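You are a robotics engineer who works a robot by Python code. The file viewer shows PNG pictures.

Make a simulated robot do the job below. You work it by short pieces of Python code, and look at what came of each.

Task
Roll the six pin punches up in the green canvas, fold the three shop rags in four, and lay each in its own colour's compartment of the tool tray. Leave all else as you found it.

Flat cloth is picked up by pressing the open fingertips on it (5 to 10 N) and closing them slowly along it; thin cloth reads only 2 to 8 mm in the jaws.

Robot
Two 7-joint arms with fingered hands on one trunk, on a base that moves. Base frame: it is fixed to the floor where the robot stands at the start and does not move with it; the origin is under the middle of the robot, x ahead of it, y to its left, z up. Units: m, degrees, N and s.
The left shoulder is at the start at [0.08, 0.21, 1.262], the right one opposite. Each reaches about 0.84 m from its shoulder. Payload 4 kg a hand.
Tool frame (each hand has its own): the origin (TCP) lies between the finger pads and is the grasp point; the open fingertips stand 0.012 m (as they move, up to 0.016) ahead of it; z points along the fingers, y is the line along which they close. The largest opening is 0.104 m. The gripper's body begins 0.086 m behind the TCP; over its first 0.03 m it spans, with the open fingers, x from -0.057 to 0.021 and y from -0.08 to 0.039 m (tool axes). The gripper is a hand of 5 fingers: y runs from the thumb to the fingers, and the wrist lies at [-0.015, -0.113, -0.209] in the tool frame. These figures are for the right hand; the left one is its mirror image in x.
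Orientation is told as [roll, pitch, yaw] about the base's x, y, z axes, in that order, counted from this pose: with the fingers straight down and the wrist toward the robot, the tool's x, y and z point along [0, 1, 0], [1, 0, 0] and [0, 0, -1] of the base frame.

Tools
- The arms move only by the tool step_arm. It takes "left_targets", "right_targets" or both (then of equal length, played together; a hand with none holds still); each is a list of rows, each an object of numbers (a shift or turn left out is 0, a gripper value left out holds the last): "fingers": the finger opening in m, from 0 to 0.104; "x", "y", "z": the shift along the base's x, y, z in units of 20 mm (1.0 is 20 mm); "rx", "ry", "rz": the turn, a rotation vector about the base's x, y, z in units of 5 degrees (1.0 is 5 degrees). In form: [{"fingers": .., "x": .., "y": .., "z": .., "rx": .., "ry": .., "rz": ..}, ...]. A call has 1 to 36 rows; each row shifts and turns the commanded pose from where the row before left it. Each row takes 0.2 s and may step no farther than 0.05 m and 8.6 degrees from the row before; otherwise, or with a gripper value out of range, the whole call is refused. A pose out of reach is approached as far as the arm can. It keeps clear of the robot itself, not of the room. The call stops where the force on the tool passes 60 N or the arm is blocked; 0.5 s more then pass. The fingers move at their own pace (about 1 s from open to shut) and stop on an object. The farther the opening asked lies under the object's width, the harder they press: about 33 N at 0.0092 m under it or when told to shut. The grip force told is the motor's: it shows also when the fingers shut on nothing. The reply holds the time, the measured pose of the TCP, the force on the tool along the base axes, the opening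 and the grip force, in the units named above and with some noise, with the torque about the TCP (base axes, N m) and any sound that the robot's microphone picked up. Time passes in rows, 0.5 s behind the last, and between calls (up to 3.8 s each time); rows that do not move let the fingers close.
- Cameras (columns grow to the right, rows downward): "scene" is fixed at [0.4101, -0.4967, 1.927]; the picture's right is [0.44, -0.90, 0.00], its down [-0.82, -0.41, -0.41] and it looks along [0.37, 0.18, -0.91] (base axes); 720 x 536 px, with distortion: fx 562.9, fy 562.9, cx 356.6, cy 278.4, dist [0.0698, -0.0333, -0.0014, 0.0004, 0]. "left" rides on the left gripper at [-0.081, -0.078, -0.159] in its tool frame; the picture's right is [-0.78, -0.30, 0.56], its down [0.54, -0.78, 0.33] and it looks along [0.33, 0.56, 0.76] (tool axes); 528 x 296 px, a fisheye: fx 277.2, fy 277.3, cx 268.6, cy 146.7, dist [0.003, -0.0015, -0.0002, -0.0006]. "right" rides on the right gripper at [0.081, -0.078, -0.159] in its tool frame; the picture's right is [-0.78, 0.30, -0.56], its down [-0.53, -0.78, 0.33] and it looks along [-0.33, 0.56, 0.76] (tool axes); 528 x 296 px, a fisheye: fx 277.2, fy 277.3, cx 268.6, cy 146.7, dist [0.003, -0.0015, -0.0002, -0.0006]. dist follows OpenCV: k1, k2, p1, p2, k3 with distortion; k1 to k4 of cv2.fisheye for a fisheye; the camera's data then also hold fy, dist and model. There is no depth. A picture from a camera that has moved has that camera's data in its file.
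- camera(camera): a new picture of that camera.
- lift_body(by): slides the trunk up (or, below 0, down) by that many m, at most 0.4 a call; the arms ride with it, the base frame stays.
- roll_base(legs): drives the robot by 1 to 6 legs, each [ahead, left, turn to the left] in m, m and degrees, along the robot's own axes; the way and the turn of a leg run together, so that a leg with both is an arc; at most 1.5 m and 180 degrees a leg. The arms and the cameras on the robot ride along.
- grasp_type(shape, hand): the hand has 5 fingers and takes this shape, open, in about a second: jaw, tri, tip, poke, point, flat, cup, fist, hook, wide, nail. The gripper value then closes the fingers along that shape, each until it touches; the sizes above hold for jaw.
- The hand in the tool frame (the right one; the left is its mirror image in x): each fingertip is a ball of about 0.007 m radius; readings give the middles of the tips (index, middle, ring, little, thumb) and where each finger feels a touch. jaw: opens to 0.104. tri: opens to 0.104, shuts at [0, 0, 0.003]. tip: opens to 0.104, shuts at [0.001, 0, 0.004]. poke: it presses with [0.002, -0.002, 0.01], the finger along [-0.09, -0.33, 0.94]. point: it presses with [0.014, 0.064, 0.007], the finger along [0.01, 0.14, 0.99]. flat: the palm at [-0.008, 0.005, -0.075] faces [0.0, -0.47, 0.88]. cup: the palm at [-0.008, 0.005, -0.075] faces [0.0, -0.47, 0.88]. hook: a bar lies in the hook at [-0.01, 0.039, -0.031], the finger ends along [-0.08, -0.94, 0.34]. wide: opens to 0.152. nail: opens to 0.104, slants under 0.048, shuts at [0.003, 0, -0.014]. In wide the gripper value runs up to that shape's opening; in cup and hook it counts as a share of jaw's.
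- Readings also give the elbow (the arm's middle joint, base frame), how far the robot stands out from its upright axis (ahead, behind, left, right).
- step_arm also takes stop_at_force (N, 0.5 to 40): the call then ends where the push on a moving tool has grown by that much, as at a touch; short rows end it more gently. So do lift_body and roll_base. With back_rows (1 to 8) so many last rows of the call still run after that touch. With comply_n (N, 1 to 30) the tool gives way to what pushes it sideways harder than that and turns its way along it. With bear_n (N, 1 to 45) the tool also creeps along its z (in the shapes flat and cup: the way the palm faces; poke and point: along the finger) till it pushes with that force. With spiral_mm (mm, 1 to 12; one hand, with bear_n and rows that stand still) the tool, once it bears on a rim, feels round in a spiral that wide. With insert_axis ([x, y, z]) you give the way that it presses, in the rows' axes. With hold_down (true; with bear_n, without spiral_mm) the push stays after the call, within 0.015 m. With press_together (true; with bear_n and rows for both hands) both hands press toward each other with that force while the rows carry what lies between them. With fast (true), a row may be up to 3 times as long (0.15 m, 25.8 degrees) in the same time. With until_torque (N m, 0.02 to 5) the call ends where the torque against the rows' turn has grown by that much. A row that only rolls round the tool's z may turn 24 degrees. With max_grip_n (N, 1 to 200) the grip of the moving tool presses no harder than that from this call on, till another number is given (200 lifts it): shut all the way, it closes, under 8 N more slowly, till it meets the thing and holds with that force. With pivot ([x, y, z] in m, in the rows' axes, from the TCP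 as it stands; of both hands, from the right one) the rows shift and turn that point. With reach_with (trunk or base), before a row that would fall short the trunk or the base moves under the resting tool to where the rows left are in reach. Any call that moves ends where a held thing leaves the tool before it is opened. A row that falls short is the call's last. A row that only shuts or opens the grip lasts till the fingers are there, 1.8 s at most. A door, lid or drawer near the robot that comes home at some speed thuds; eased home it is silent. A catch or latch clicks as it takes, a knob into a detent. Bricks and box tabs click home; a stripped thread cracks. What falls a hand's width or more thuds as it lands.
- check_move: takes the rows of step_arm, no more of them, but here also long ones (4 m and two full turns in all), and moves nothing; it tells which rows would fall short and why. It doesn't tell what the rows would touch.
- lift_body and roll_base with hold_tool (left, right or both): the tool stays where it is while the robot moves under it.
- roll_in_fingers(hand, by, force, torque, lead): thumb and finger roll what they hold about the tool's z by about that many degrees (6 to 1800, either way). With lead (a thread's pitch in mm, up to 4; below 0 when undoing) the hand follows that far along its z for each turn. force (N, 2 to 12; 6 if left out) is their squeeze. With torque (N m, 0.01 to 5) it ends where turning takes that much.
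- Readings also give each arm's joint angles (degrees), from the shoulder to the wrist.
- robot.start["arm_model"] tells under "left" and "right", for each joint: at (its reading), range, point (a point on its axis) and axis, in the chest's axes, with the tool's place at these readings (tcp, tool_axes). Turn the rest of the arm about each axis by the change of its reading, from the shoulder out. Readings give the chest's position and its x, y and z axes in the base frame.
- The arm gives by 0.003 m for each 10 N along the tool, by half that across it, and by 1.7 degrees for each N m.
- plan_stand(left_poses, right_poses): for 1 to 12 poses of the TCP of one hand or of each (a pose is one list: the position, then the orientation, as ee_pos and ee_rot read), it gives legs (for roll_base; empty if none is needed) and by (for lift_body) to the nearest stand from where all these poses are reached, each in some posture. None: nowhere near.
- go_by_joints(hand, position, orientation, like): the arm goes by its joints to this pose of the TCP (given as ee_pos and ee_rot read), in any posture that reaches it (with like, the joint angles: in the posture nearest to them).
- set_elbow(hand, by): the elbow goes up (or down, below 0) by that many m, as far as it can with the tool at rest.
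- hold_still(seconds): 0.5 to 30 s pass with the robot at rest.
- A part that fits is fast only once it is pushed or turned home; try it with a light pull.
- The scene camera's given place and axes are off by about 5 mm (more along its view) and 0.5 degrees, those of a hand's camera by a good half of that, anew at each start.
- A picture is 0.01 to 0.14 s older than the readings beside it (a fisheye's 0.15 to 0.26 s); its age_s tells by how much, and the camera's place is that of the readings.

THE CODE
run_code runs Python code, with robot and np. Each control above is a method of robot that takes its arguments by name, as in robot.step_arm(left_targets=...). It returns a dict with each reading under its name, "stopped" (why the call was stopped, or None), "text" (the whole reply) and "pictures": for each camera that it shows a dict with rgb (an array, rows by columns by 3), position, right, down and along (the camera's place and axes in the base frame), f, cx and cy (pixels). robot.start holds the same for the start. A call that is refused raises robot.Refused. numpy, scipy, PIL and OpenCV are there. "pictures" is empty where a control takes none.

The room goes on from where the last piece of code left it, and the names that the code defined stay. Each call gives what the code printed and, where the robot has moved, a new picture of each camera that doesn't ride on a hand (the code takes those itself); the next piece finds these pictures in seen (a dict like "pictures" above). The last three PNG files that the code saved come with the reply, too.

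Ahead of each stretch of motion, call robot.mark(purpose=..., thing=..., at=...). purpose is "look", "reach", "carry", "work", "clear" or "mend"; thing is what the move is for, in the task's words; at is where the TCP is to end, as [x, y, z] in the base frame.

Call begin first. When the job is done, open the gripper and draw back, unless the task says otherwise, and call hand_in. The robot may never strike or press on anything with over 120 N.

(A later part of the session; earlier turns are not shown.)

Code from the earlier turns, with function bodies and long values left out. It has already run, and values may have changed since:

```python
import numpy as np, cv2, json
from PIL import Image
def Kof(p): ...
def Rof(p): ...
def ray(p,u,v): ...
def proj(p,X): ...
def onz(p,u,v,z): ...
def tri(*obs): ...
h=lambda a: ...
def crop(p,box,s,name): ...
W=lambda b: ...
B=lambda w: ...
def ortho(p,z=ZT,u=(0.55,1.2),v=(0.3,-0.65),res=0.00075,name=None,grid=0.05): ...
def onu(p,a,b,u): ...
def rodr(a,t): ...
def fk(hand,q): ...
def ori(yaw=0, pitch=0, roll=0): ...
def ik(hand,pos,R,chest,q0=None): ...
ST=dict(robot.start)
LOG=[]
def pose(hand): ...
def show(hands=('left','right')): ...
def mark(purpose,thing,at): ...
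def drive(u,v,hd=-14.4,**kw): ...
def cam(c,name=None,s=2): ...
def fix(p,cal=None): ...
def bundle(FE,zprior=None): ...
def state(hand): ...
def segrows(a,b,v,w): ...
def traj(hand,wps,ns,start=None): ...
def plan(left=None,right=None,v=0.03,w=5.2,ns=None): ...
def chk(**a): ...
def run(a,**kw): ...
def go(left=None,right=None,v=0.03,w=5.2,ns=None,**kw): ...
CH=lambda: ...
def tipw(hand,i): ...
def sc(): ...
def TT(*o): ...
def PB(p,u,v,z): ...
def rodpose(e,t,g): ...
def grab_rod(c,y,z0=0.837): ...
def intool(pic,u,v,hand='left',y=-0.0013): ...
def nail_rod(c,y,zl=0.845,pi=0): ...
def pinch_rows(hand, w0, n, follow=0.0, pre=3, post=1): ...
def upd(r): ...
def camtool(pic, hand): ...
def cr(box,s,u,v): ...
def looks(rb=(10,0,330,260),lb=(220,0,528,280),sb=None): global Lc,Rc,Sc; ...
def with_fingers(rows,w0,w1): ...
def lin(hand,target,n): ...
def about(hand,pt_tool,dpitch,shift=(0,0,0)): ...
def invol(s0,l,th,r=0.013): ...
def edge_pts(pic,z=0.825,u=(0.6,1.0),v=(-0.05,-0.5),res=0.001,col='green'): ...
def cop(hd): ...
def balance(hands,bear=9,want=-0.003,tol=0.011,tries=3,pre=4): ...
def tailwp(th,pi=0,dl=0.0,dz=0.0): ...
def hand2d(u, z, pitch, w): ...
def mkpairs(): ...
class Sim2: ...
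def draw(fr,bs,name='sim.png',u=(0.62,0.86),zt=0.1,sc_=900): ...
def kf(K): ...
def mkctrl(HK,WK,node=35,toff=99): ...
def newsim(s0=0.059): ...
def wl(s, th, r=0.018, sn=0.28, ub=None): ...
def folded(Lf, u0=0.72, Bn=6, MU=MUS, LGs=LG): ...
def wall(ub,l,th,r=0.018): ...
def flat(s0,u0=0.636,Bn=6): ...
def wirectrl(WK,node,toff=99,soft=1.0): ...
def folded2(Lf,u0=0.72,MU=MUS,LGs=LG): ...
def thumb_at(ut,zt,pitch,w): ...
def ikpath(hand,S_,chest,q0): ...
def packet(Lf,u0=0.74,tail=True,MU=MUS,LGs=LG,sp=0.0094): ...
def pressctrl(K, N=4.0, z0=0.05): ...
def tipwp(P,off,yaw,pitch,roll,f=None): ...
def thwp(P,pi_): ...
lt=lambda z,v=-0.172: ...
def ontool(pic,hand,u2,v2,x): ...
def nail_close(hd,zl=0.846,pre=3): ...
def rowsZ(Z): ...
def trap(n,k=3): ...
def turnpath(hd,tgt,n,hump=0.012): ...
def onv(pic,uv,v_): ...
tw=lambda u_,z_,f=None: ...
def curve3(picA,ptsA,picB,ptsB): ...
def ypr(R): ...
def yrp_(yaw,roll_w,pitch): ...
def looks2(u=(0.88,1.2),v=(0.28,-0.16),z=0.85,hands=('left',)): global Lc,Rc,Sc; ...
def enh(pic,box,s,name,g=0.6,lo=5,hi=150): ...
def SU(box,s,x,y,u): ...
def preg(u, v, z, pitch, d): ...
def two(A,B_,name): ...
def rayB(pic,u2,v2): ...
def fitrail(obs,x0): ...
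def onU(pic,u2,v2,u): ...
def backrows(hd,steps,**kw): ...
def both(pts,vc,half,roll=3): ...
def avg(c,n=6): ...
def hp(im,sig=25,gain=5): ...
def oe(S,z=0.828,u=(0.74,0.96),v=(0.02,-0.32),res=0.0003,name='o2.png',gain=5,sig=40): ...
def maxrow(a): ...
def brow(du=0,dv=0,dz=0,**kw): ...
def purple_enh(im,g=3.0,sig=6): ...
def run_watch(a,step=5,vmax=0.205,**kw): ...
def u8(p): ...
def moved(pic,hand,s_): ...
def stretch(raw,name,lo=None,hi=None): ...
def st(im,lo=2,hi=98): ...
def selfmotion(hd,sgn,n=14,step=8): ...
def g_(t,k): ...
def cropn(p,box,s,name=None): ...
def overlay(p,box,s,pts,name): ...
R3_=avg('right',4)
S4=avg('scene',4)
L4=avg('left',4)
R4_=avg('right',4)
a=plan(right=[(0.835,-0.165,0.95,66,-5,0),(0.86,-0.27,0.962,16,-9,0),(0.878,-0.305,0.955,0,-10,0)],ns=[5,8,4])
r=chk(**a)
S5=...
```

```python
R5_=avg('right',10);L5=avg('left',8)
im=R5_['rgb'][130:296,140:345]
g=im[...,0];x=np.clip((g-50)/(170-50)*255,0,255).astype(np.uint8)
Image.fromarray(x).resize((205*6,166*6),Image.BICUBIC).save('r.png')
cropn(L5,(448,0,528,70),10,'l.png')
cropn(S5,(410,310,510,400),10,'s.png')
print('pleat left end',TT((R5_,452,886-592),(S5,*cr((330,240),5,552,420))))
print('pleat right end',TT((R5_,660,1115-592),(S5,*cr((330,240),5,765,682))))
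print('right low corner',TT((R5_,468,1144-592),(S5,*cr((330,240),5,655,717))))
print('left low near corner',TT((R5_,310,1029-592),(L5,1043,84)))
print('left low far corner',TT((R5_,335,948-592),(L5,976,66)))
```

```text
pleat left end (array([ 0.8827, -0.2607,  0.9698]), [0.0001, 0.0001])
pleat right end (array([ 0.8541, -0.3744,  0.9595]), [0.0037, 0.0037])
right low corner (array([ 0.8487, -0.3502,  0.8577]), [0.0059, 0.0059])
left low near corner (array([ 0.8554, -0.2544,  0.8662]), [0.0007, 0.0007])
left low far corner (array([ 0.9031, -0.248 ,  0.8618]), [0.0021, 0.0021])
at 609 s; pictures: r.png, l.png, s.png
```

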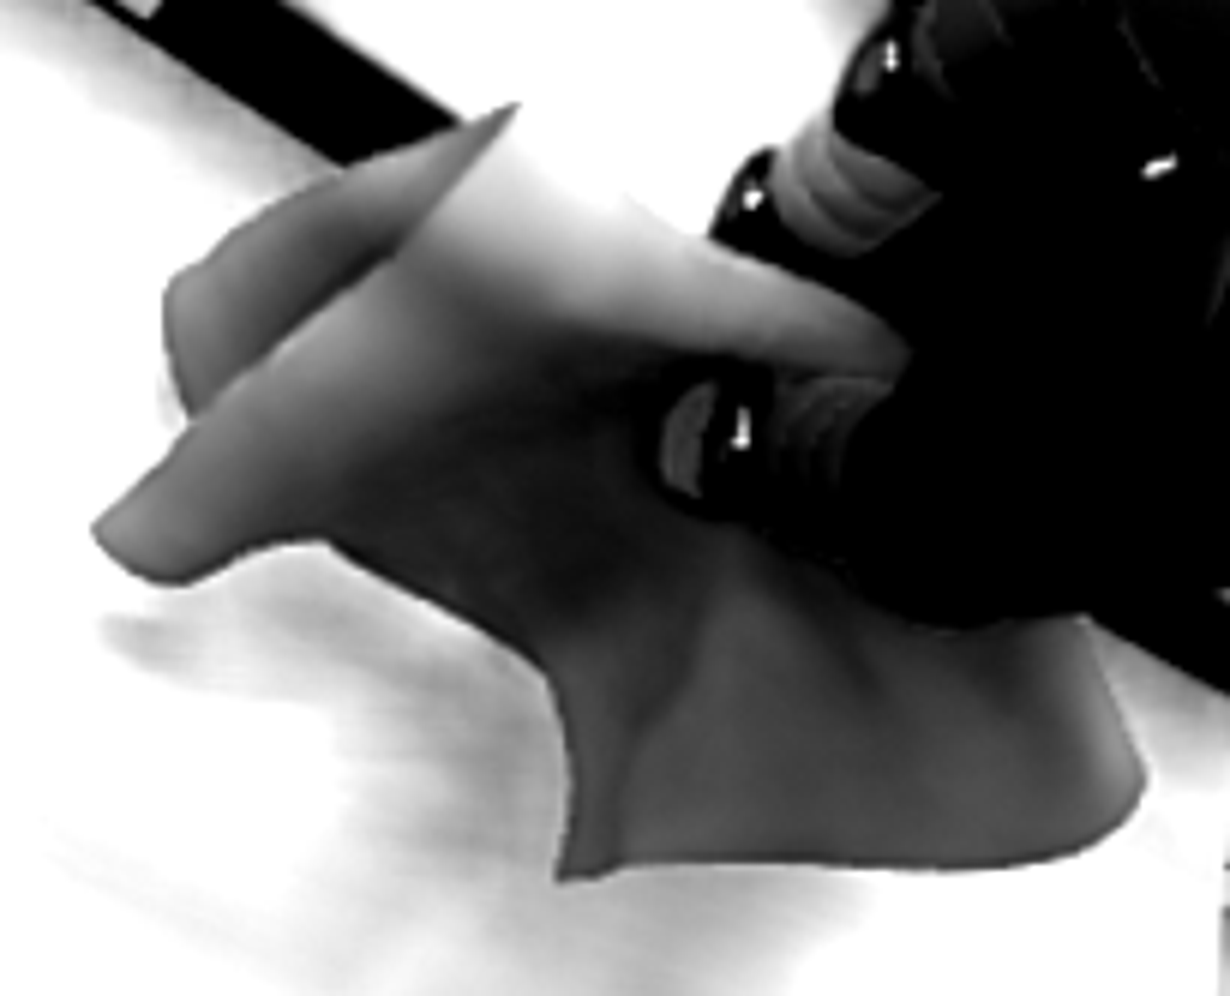

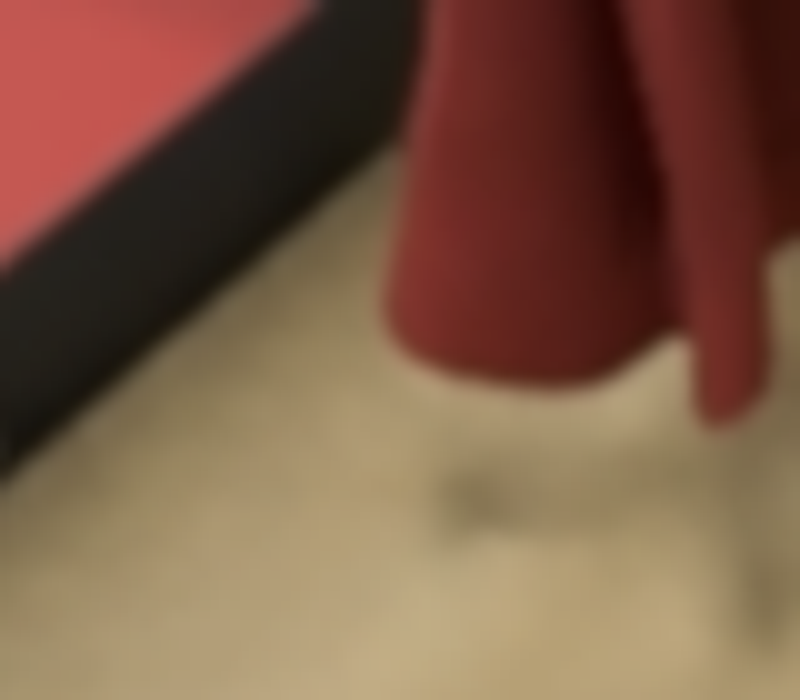

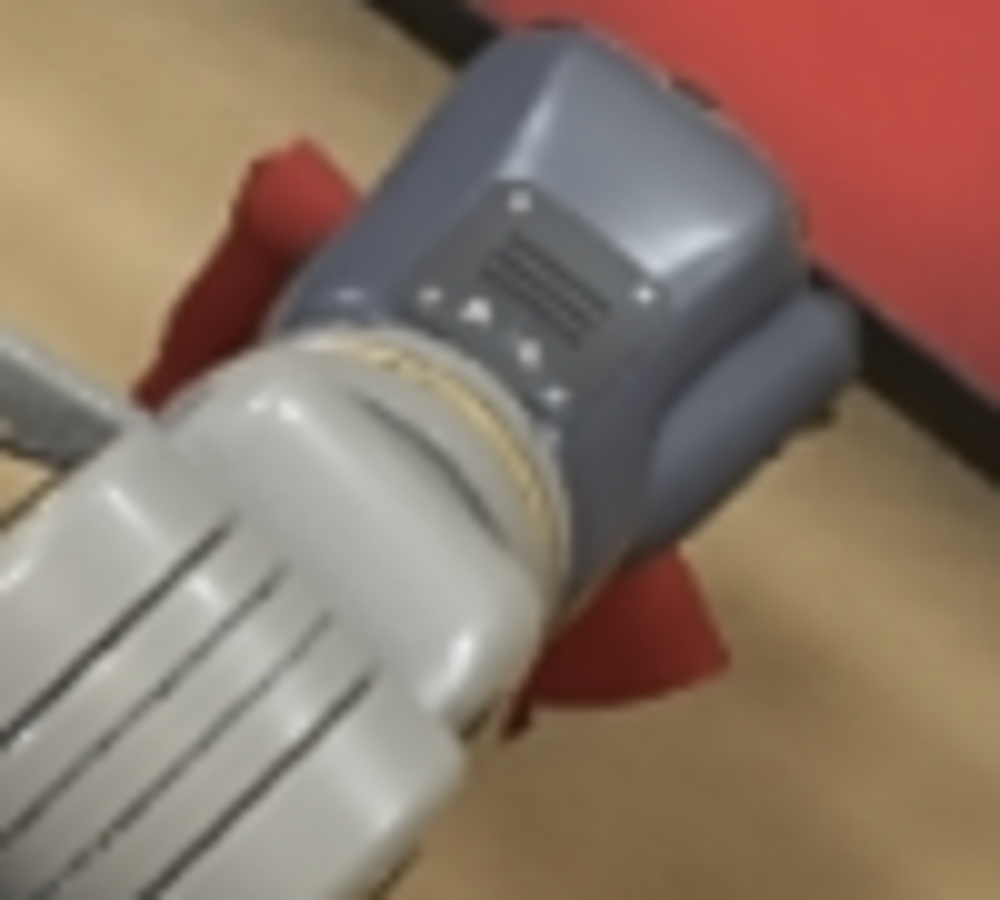

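```python
def gst(p,box,s,lo,hi,ch=0):
    g=p['rgb'][box[1]:box[3],box[0]:box[2],ch].astype(float)
    x=np.clip((g-lo)/(hi-lo)*255,0,255).astype(np.uint8)
    return Image.fromarray(x).resize(((box[2]-box[0])*s,(box[3]-box[1])*s),Image.BICUBIC)
gst(R4_,(140,130,345,296),6,50,170).save('r4.png')
R6=avg('right',30)
gst(R6,(200,200,345,296),9,60,130).save('r6.png')
S6=avg('scene',16)
cropn(S6,(440,350,500,400),18,'s.png')
```

```text
at 609 s; pictures: r4.png, r6.png, s.png
```

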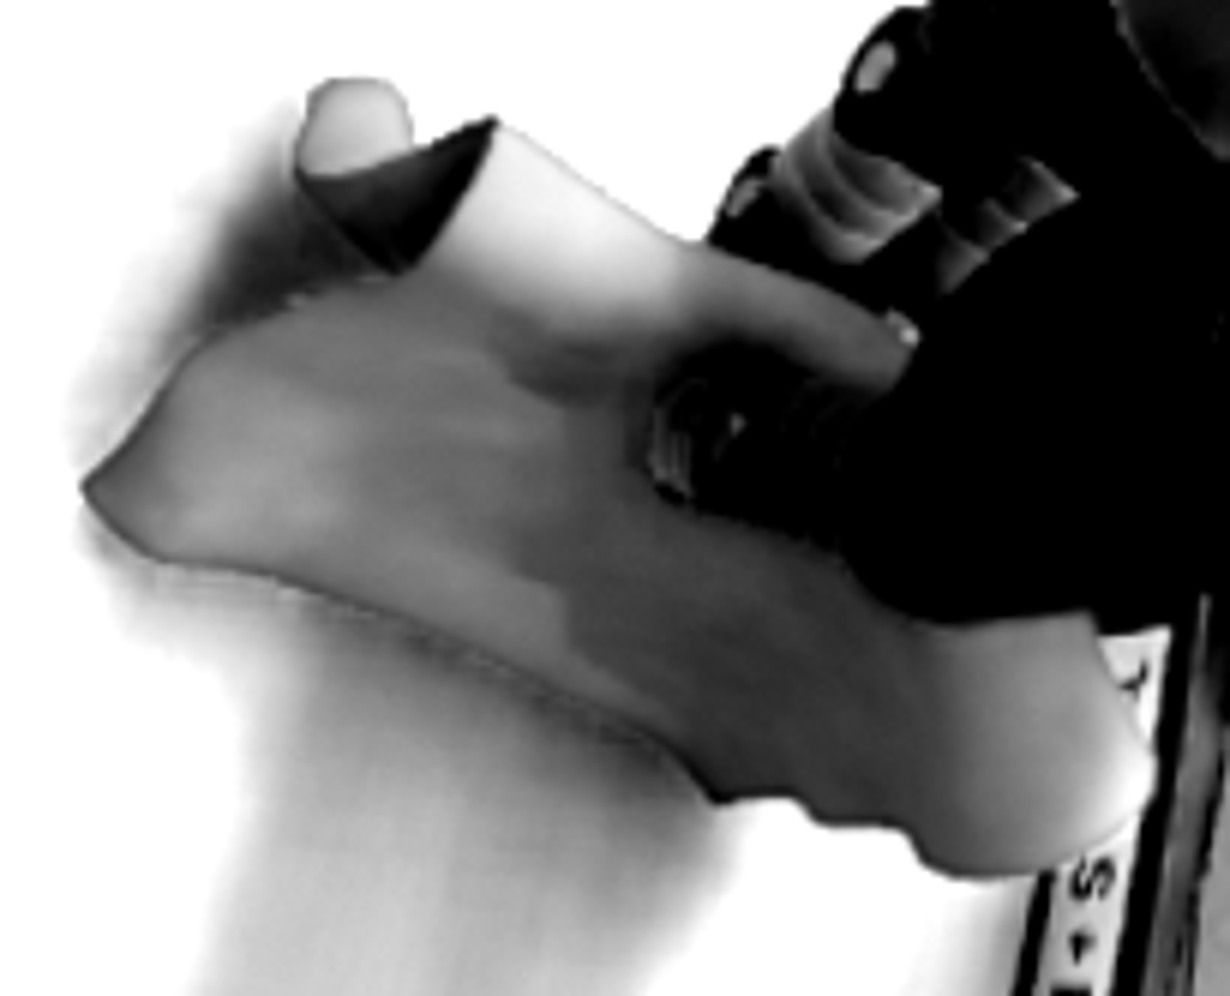

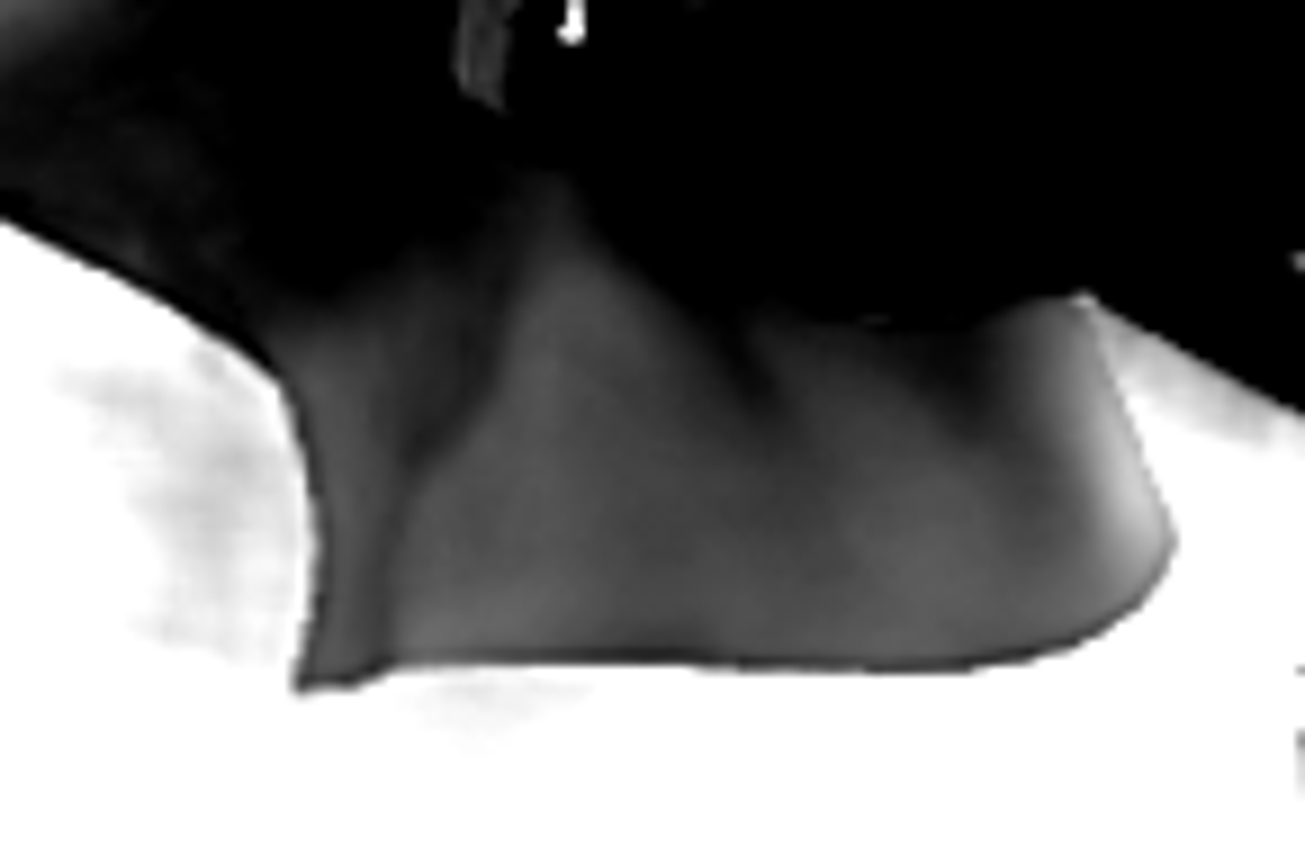

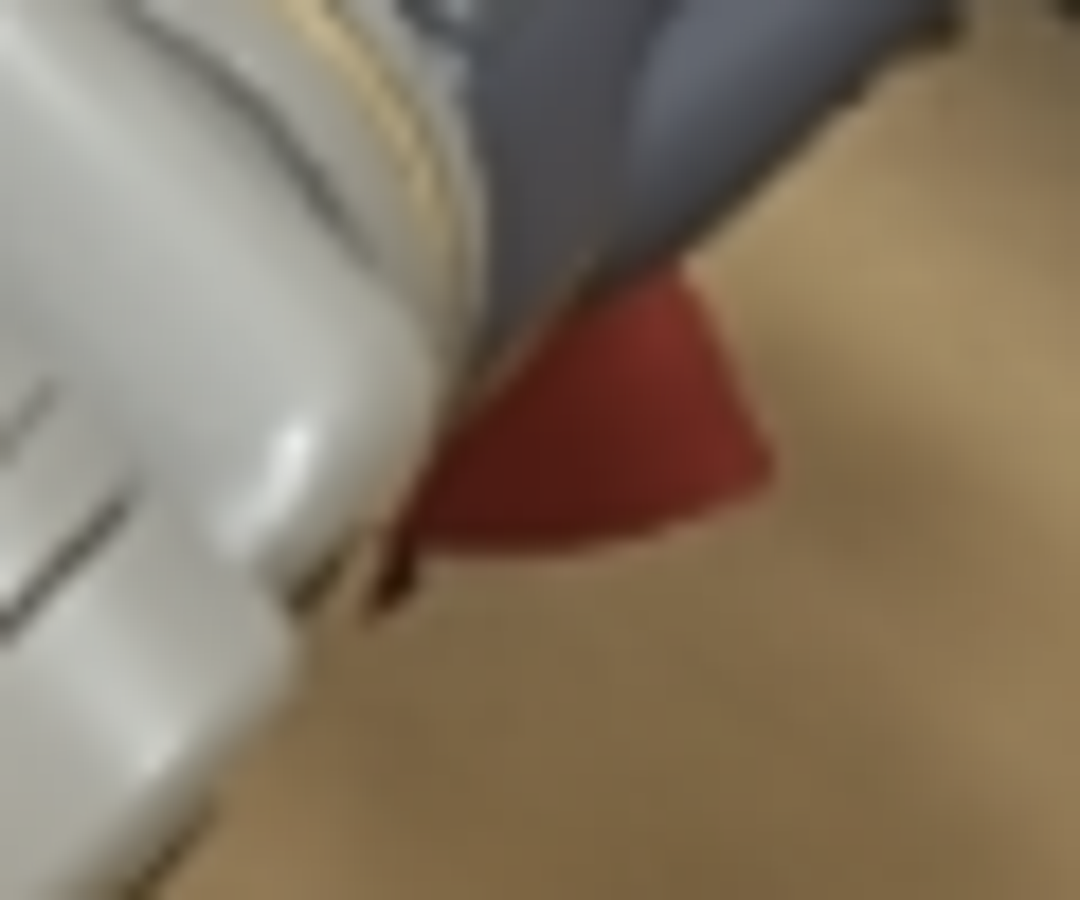

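```python
a=plan(right=[(0.915,-0.306,0.927,1,-10,0),(0.99,-0.307,0.898,2,-11,0),(1.04,-0.307,0.888,2,-12,0),(1.072,-0.307,0.871,2,-13,0)],ns=[4,6,4,4])
print(maxrow(a));r=chk(**a)
if 'every row' in r['text']:
    mark('carry','red shop rag',(1.087,-0.307,0.848))
    run(a);show(['right'])
    S7=avg('scene',4);L7=avg('left',4);R7=avg('right',6)
    two(u8(L7),u8(R7),'h1.png')
    gst(R7,(120,130,345,296),5,50,200).save('r.png')
```

```text
(np.float64(15.2), np.float64(0.4))
18 rows: every row is in reach
right fingertips at the last pose, as now bent (base frame): [[0.971, -0.56, 0.868], [0.966, -0.577, 0.867], [0.957, -0.591, 0.87], [0.952, -0.606, 0.883], [0.955, -0.563, 0.865]]
  | right joints allow a turn about the tool's z of: [80.0, -70.0] | stops so far: 1
right p [ 1.0703 -0.3064  0.8708] ypr [  2.2 -13.    0.3] F [-0.3  0.1 -0.8] M [-0.02  0.01  0.01] w 0.0 g 22.3 q [-24  44  45  58 -12 -44 -22] elb [ 0.62 -0.25  1.02]
t 613.1 stopped None chest [ 0.3712 -0.1363  1.2463]
at 613 s; pictures: scene, h1.png, r.png
```

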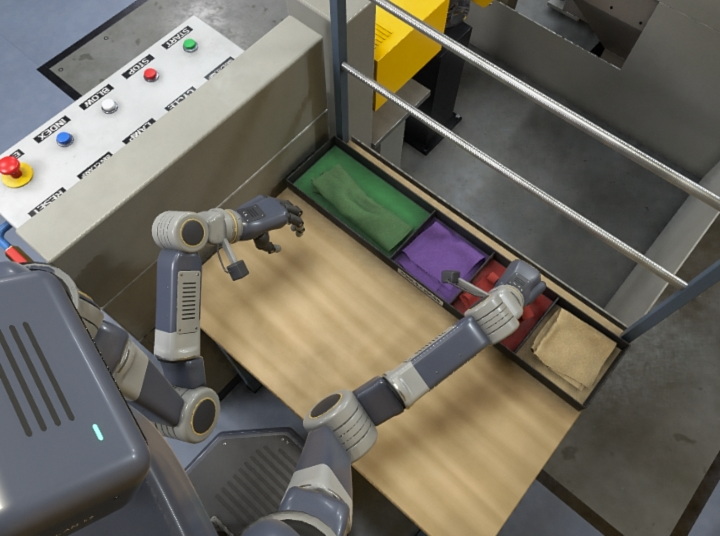

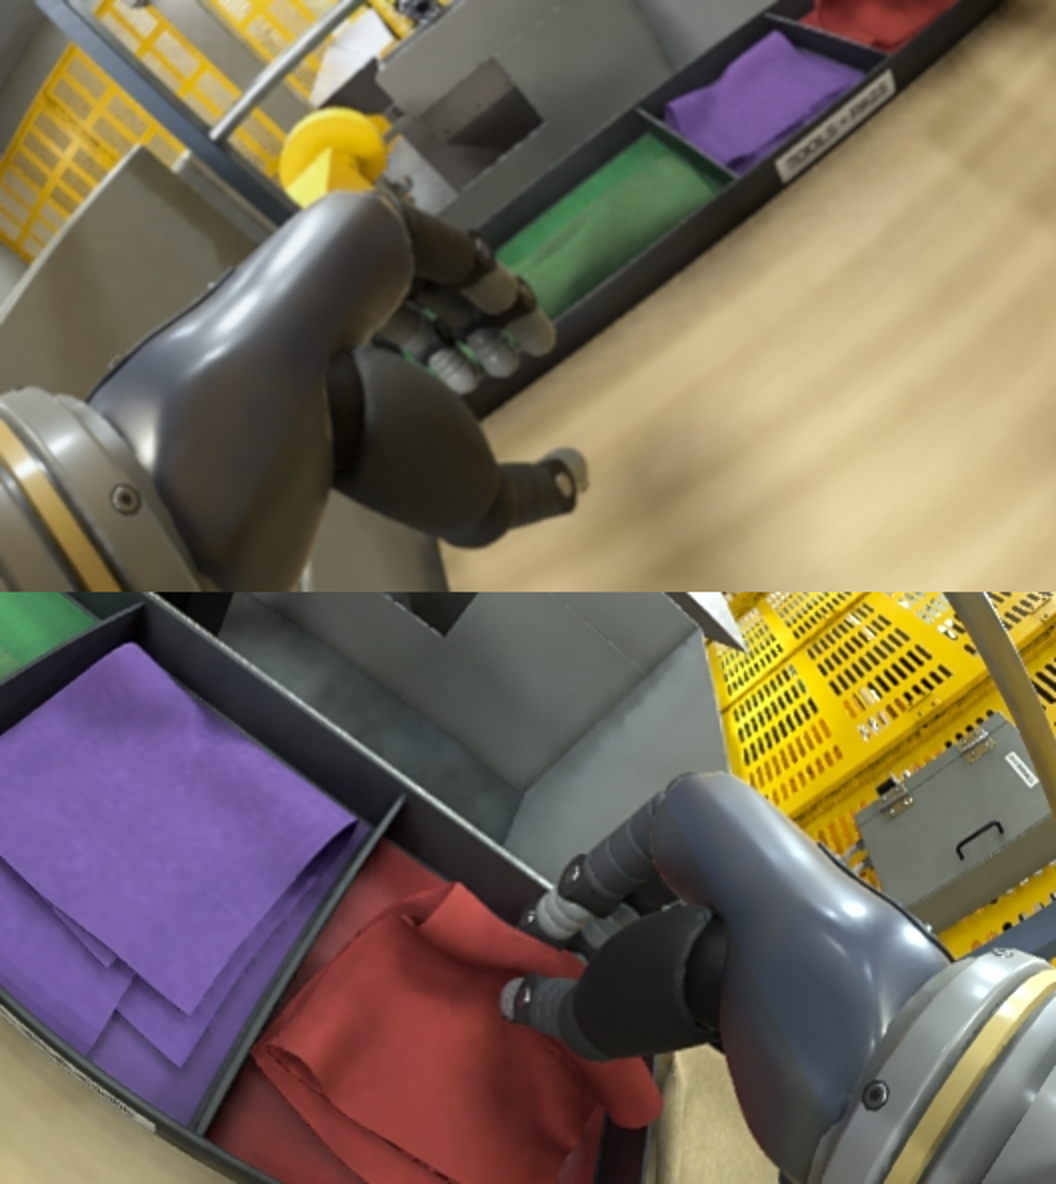

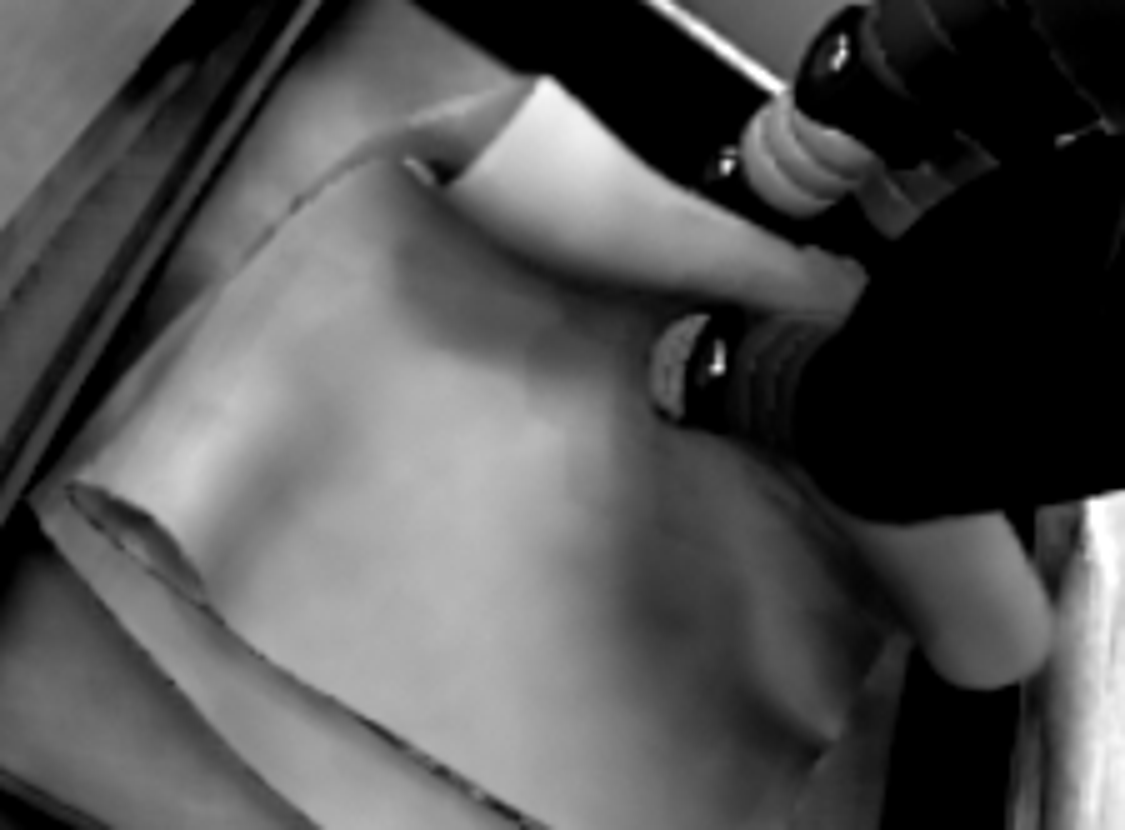

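```python
for n_,(x,y) in dict(bl=(251,1052),tl=(268,1047),bm=(372,1183),tm=(447,1183)).items(): print(n_,PB(R7,x,y-592,0.83))
for (x,y) in [(190,1013),(181,1065),(112,966),(90,1052),(133,643),(357,820)]: print('purple',PB(R7,x,y-592,0.831))
ortho(fix(u8(R7)),0.83,(0.96,1.15),(-0.06,-0.42),0.0003,'o.png',0.02)
ortho(fix(u8(S7)),0.83,(0.96,1.15),(-0.06,-0.42),0.0003,'s.png',0.02);
```

```text
bl [ 1.0113 -0.237   0.83  ]
tl [ 1.0161 -0.2412  0.83  ]
bm [ 0.9908 -0.2917  0.83  ]
tm [ 1.0021 -0.318   0.83  ]
purple [ 1.0107 -0.2133  0.831 ]
purple [ 0.9942 -0.2195  0.831 ]
purple [ 1.0078 -0.183   0.831 ]
purple [ 0.9803 -0.193   0.831 ]
purple [ 1.1314 -0.0777  0.831 ]
purple [ 1.1253 -0.2239  0.831 ]
at 613 s; pictures: o.png, s.png
```

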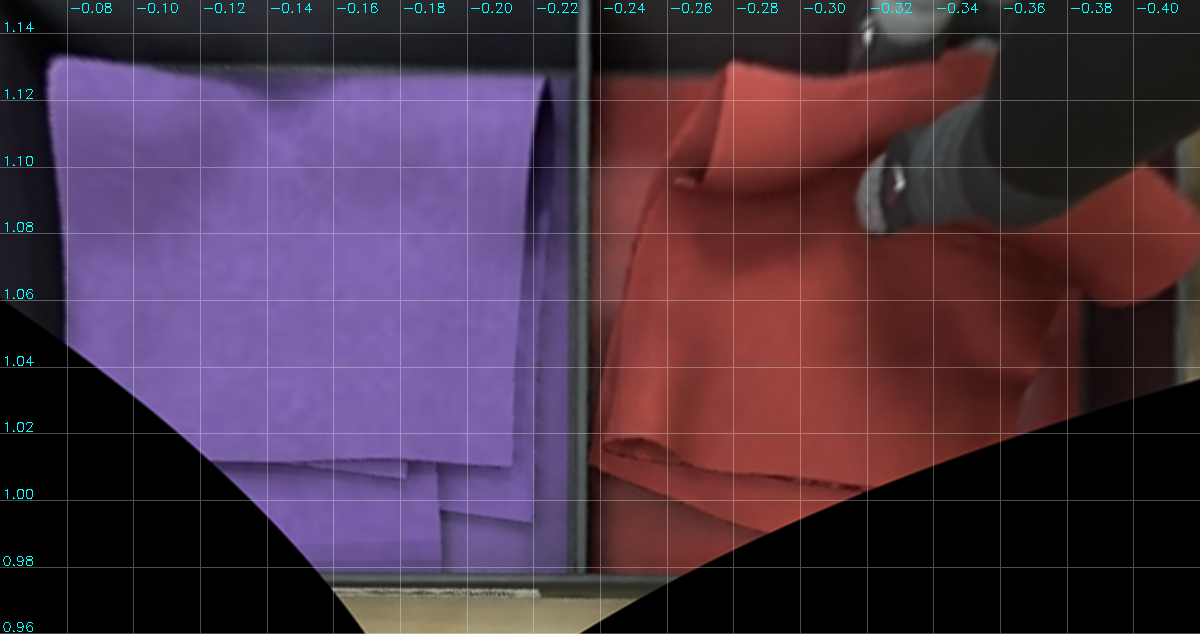

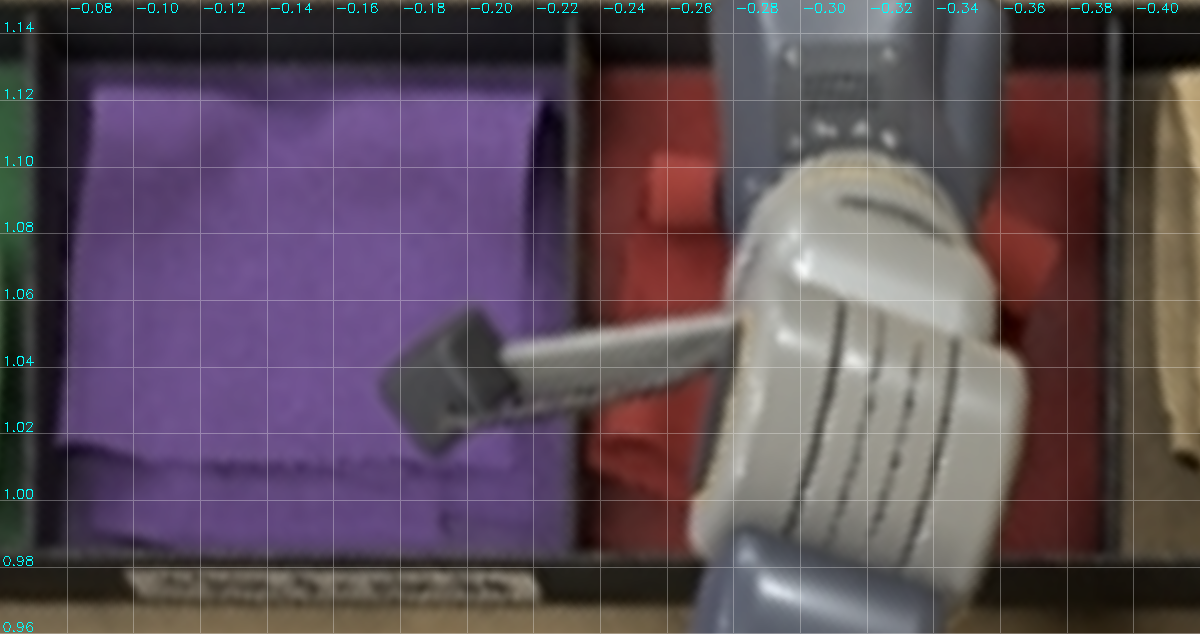

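```python
a=plan(right=[(1.085,-0.311,0.863,8,-13,0),(1.091,-0.312,0.848,9,-13,0)],ns=[4,3])
r=chk(**a)
if 'every row' in r['text']:
    mark('carry','red shop rag',(1.091,-0.312,0.848))
    run(a);show(['right'])
    R8=avg('right',4)
    if not ST['stopped']:
        mark('clear','red shop rag',(1.091,-0.312,0.848))
        run(dict(right_targets=[dict(fingers=0.014),dict(fingers=0.026),dict(x=0.0)]));show(['right'])
    R9=avg('right',6);S9=avg('scene',4)
    two(u8(R8),u8(R9),'h1.png')
    ortho(fix(u8(S9)),0.83,(0.96,1.15),(-0.06,-0.42),0.0003,'s.png',0.02);
```

```text
7 rows: every row is in reach
right fingertips at the last pose, as now bent (base frame): [[0.989, -0.569, 0.845], [0.986, -0.587, 0.845], [0.979, -0.602, 0.847], [0.975, -0.617, 0.86], [0.973, -0.575, 0.842]]
  | right joints allow a turn about the tool's z of: [80.0, -50.0] | stops so far: 1
right p [ 1.0911 -0.311   0.8482] ypr [  8.9 -13.3  -0.1] F [-0.7  0.   0.8] M [-0.01  0.05 -0.06] w 0.0 g 21.5 q [-17  48  44  47  -4 -41 -36] elb [ 0.65 -0.27  1.03]
t 614.8 stopped None chest [ 0.371  -0.1362  1.246 ]
  | left_mean force: [0.14, 0.06, -0.06] | right_mean force: [-0.03, -0.05, 0.42] | right joints allow a turn about the tool's z of: [80.0, -50.0] | stops so far: 1
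right p [ 1.0907 -0.3136  0.8481] ypr [  9.  -13.2  -0.1] F [ 0.5 -0.1  0.9] M [-0.01 -0.02  0.03] w 0.0253 g 0.0 q [-17  48  44  47  -4 -41 -36] elb [ 0.65 -0.27  1.03]
t 616.4 stopped None chest [ 0.3712 -0.1363  1.2459]
at 616 s; pictures: scene, h1.png, s.png
```

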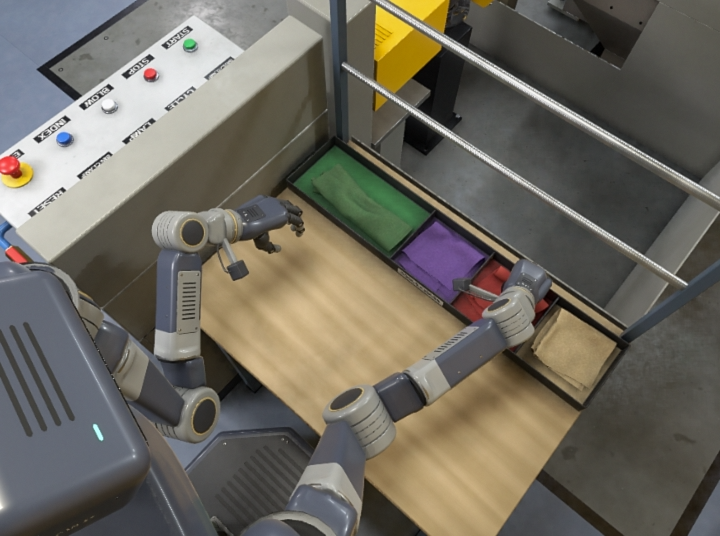

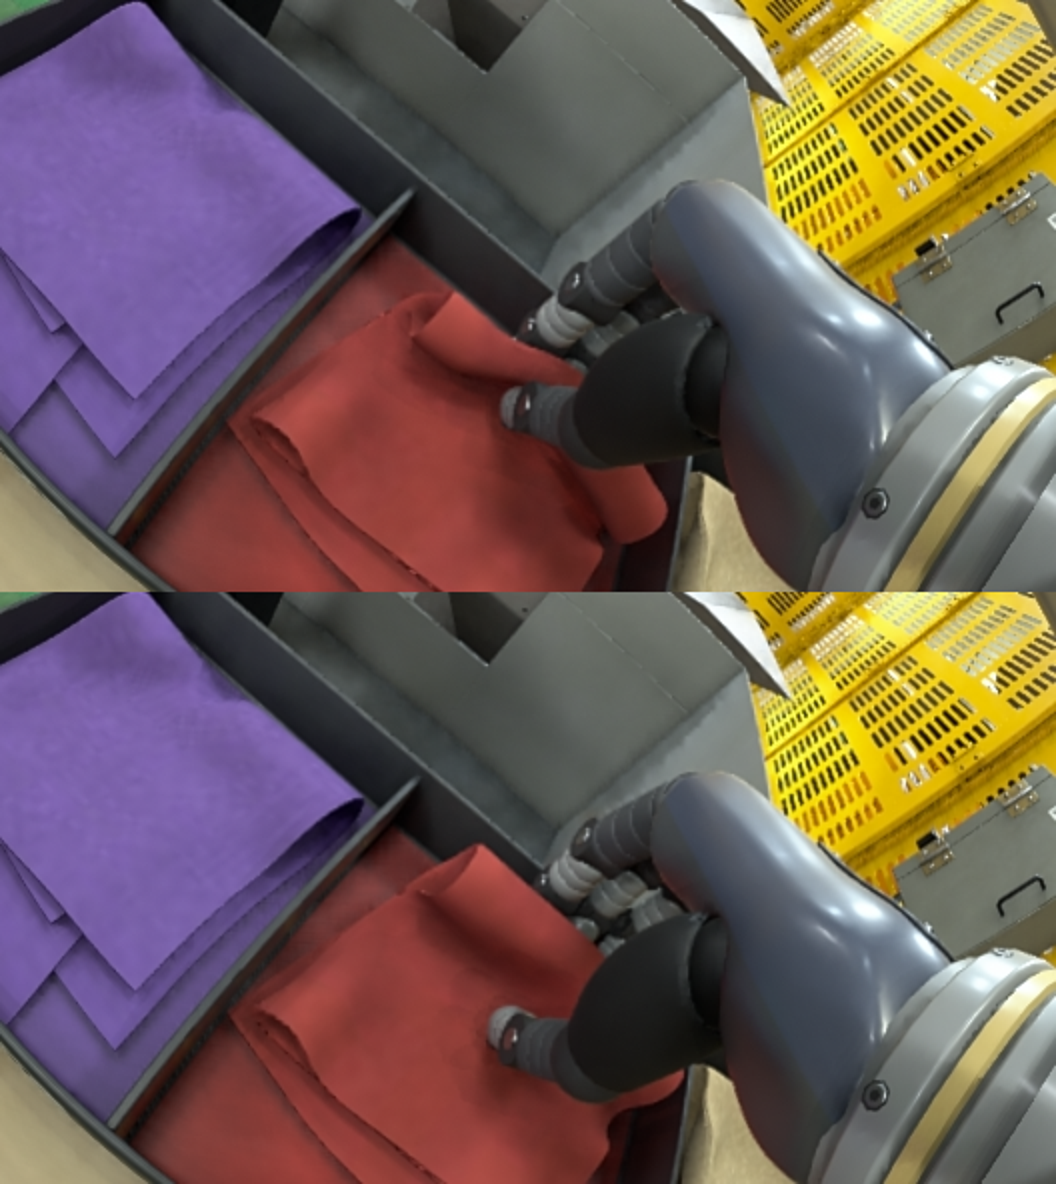

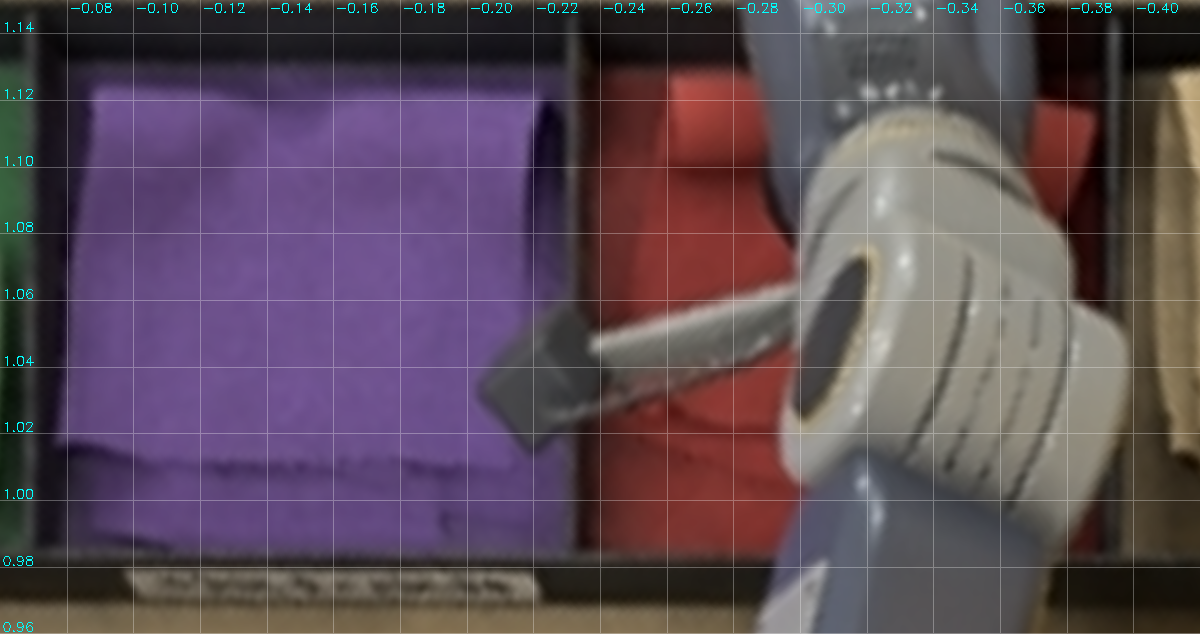

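```python
a=plan(right=[(1.094,-0.313,0.875,9,-14,0),(1.085,-0.318,0.905,7,-15,0),(1.02,-0.36,0.93,0,-12,0)],ns=[4,3,6])
r=chk(**a)
if 'every row' in r['text']:
    mark('clear','red shop rag',(1.02,-0.36,0.93))
    run(a);show(['right'])
    R10=avg('right',8);S10=avg('scene',6)
    Image.fromarray(u8(R10)['rgb']).resize((1584,888),Image.BICUBIC).save('h1.png')
    ortho(fix(u8(R10)),0.832,(0.96,1.15),(-0.06,-0.42),0.0003,'o.png',0.02)
    ortho(fix(u8(S10)),0.832,(0.96,1.15),(-0.06,-0.42),0.0003,'s.png',0.02);
```

```text
13 rows: every row is in reach
right fingertips at the last pose, as now bent (base frame): [[0.921, -0.601, 0.93], [0.917, -0.617, 0.93], [0.912, -0.633, 0.934], [0.908, -0.648, 0.946], [0.881, -0.597, 0.922]]
  | right joints allow a turn about the tool's z of: [120.0, -110.0] | stops so far: 1
right p [ 1.0211 -0.3584  0.9284] ypr [ -0.1 -12.2  -0.1] F [ 0.6  0.4 -0.2] M [0.01 0.   0.02] w 0.0252 g 0.0 q [-26  41  47  79 -10 -61 -25] elb [ 0.6  -0.25  1.01]
t 619.5 stopped None chest [ 0.371  -0.1362  1.2458]
at 619 s; pictures: scene, h1.png, o.png, s.png
```

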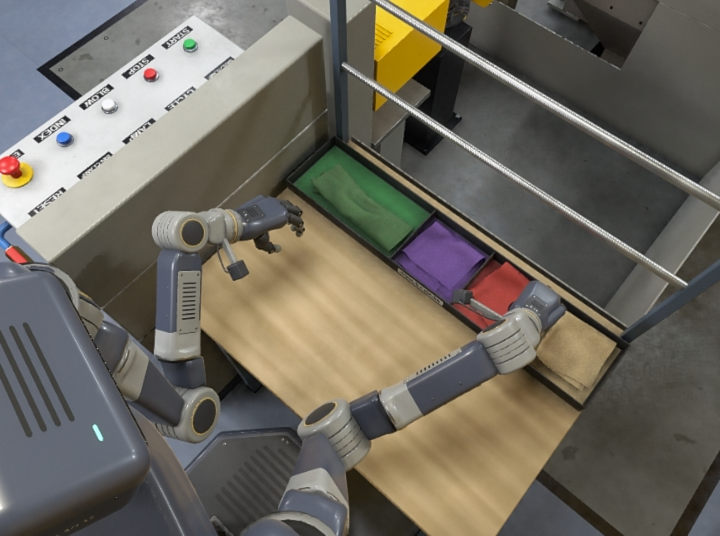

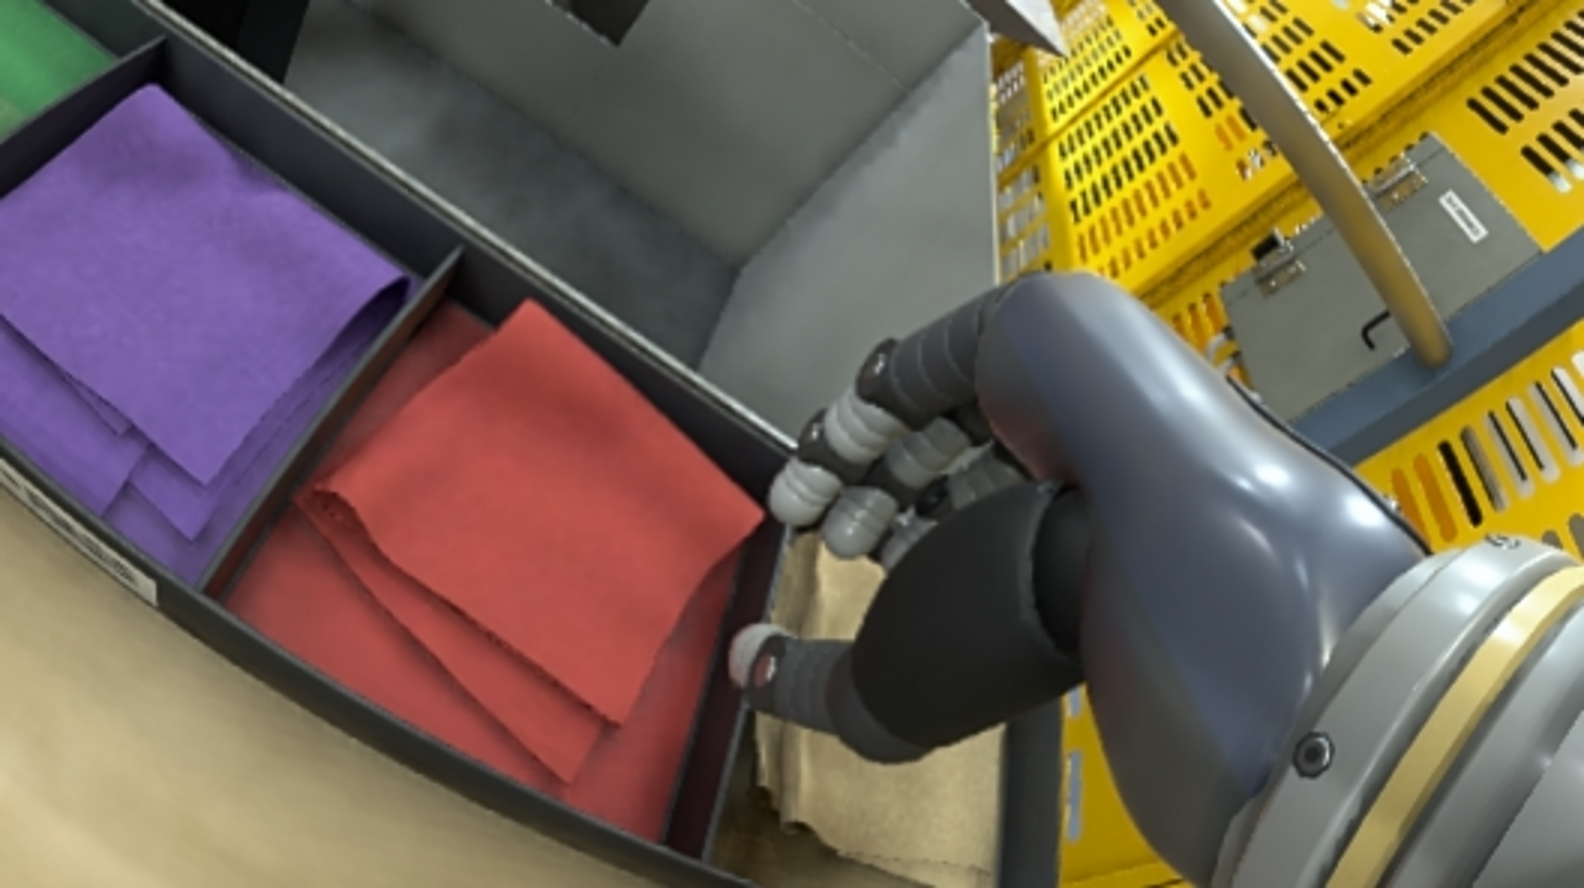

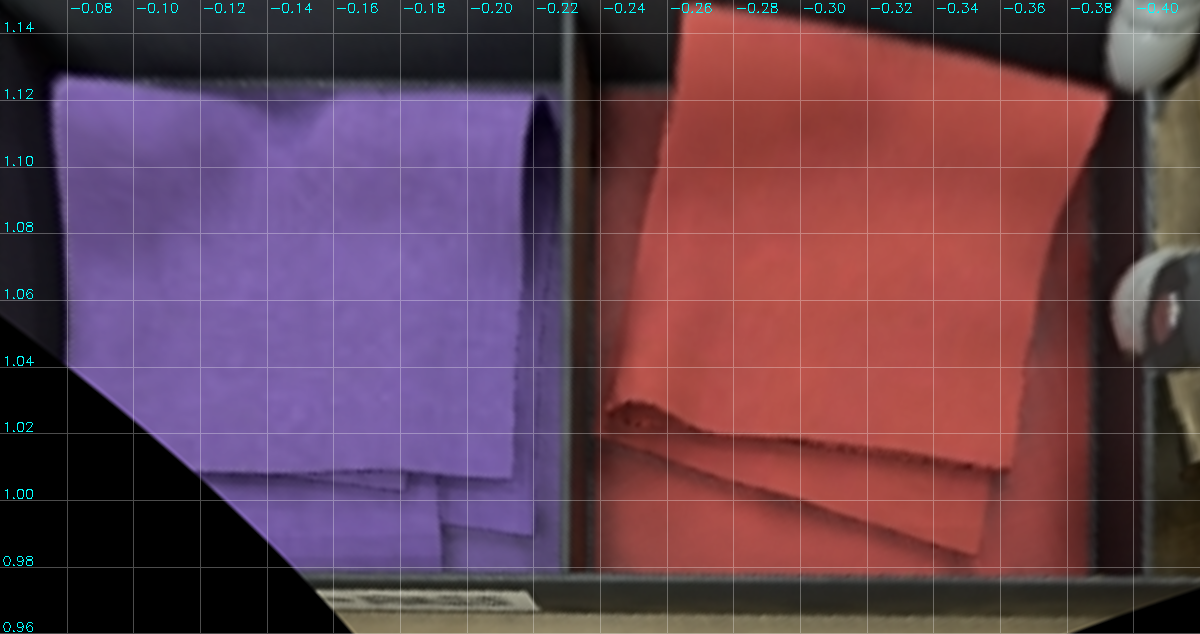

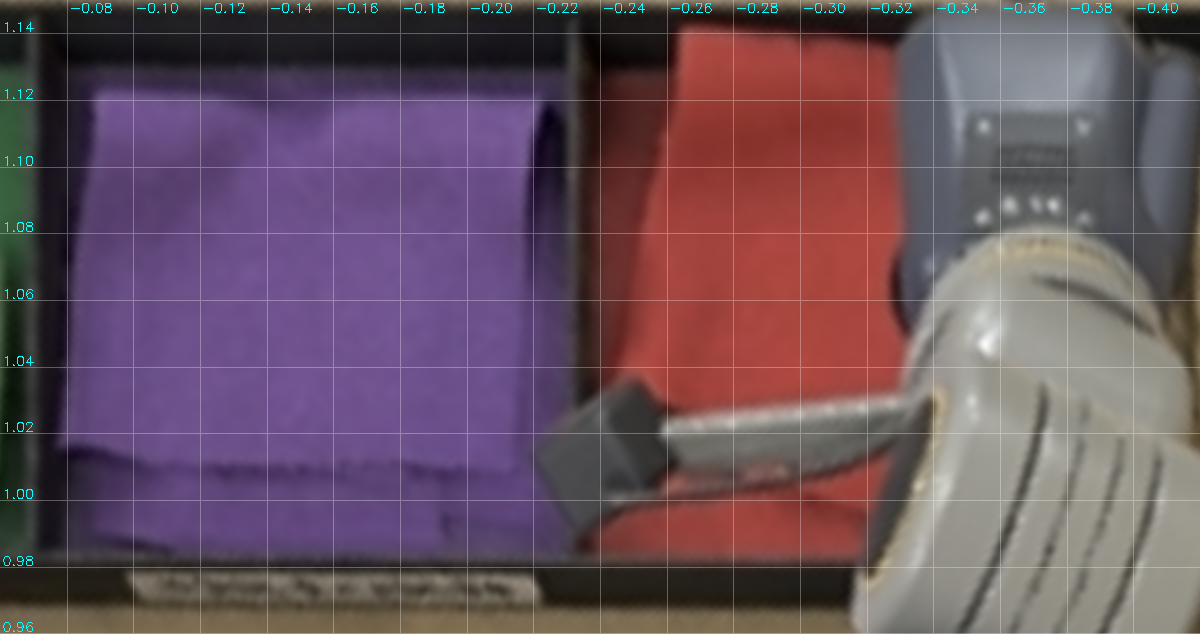

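```python
cropn(S10,(400,200,640,420),5,'s.png')
def opx(p,u,v,z):
    x=proj(fix(p),W(np.array([u,v,z]))[None])[0];return (x[0]+0.5)*2,(x[1]+0.5)*2
print('red fold left end',TT((R10,528/1.5,298/1.5),(S10,*opx(S10,1.142,-0.264,0.832))))
print('purple fold right end',TT((R10,410/1.5,278/1.5),(S10,*opx(S10,1.121,-0.223,0.832))))
print('purple fold left end',TT((R10,152/1.5,84/1.5),(S10,*opx(S10,1.122,-0.088,0.832))))
L10=avg('left',8);cropn(L10,(200,0,528,200),4,'l.png')
```

```text
red fold left end (array([ 1.1335, -0.2661,  0.8467]), [0.0001, 0.0001])
purple fold right end (array([ 1.1196, -0.2239,  0.8343]), [0.0001, 0.0001])
purple fold left end (array([ 1.1105, -0.093 ,  0.8503]), [0.0013, 0.0013])
at 619 s; pictures: s.png, l.png
```

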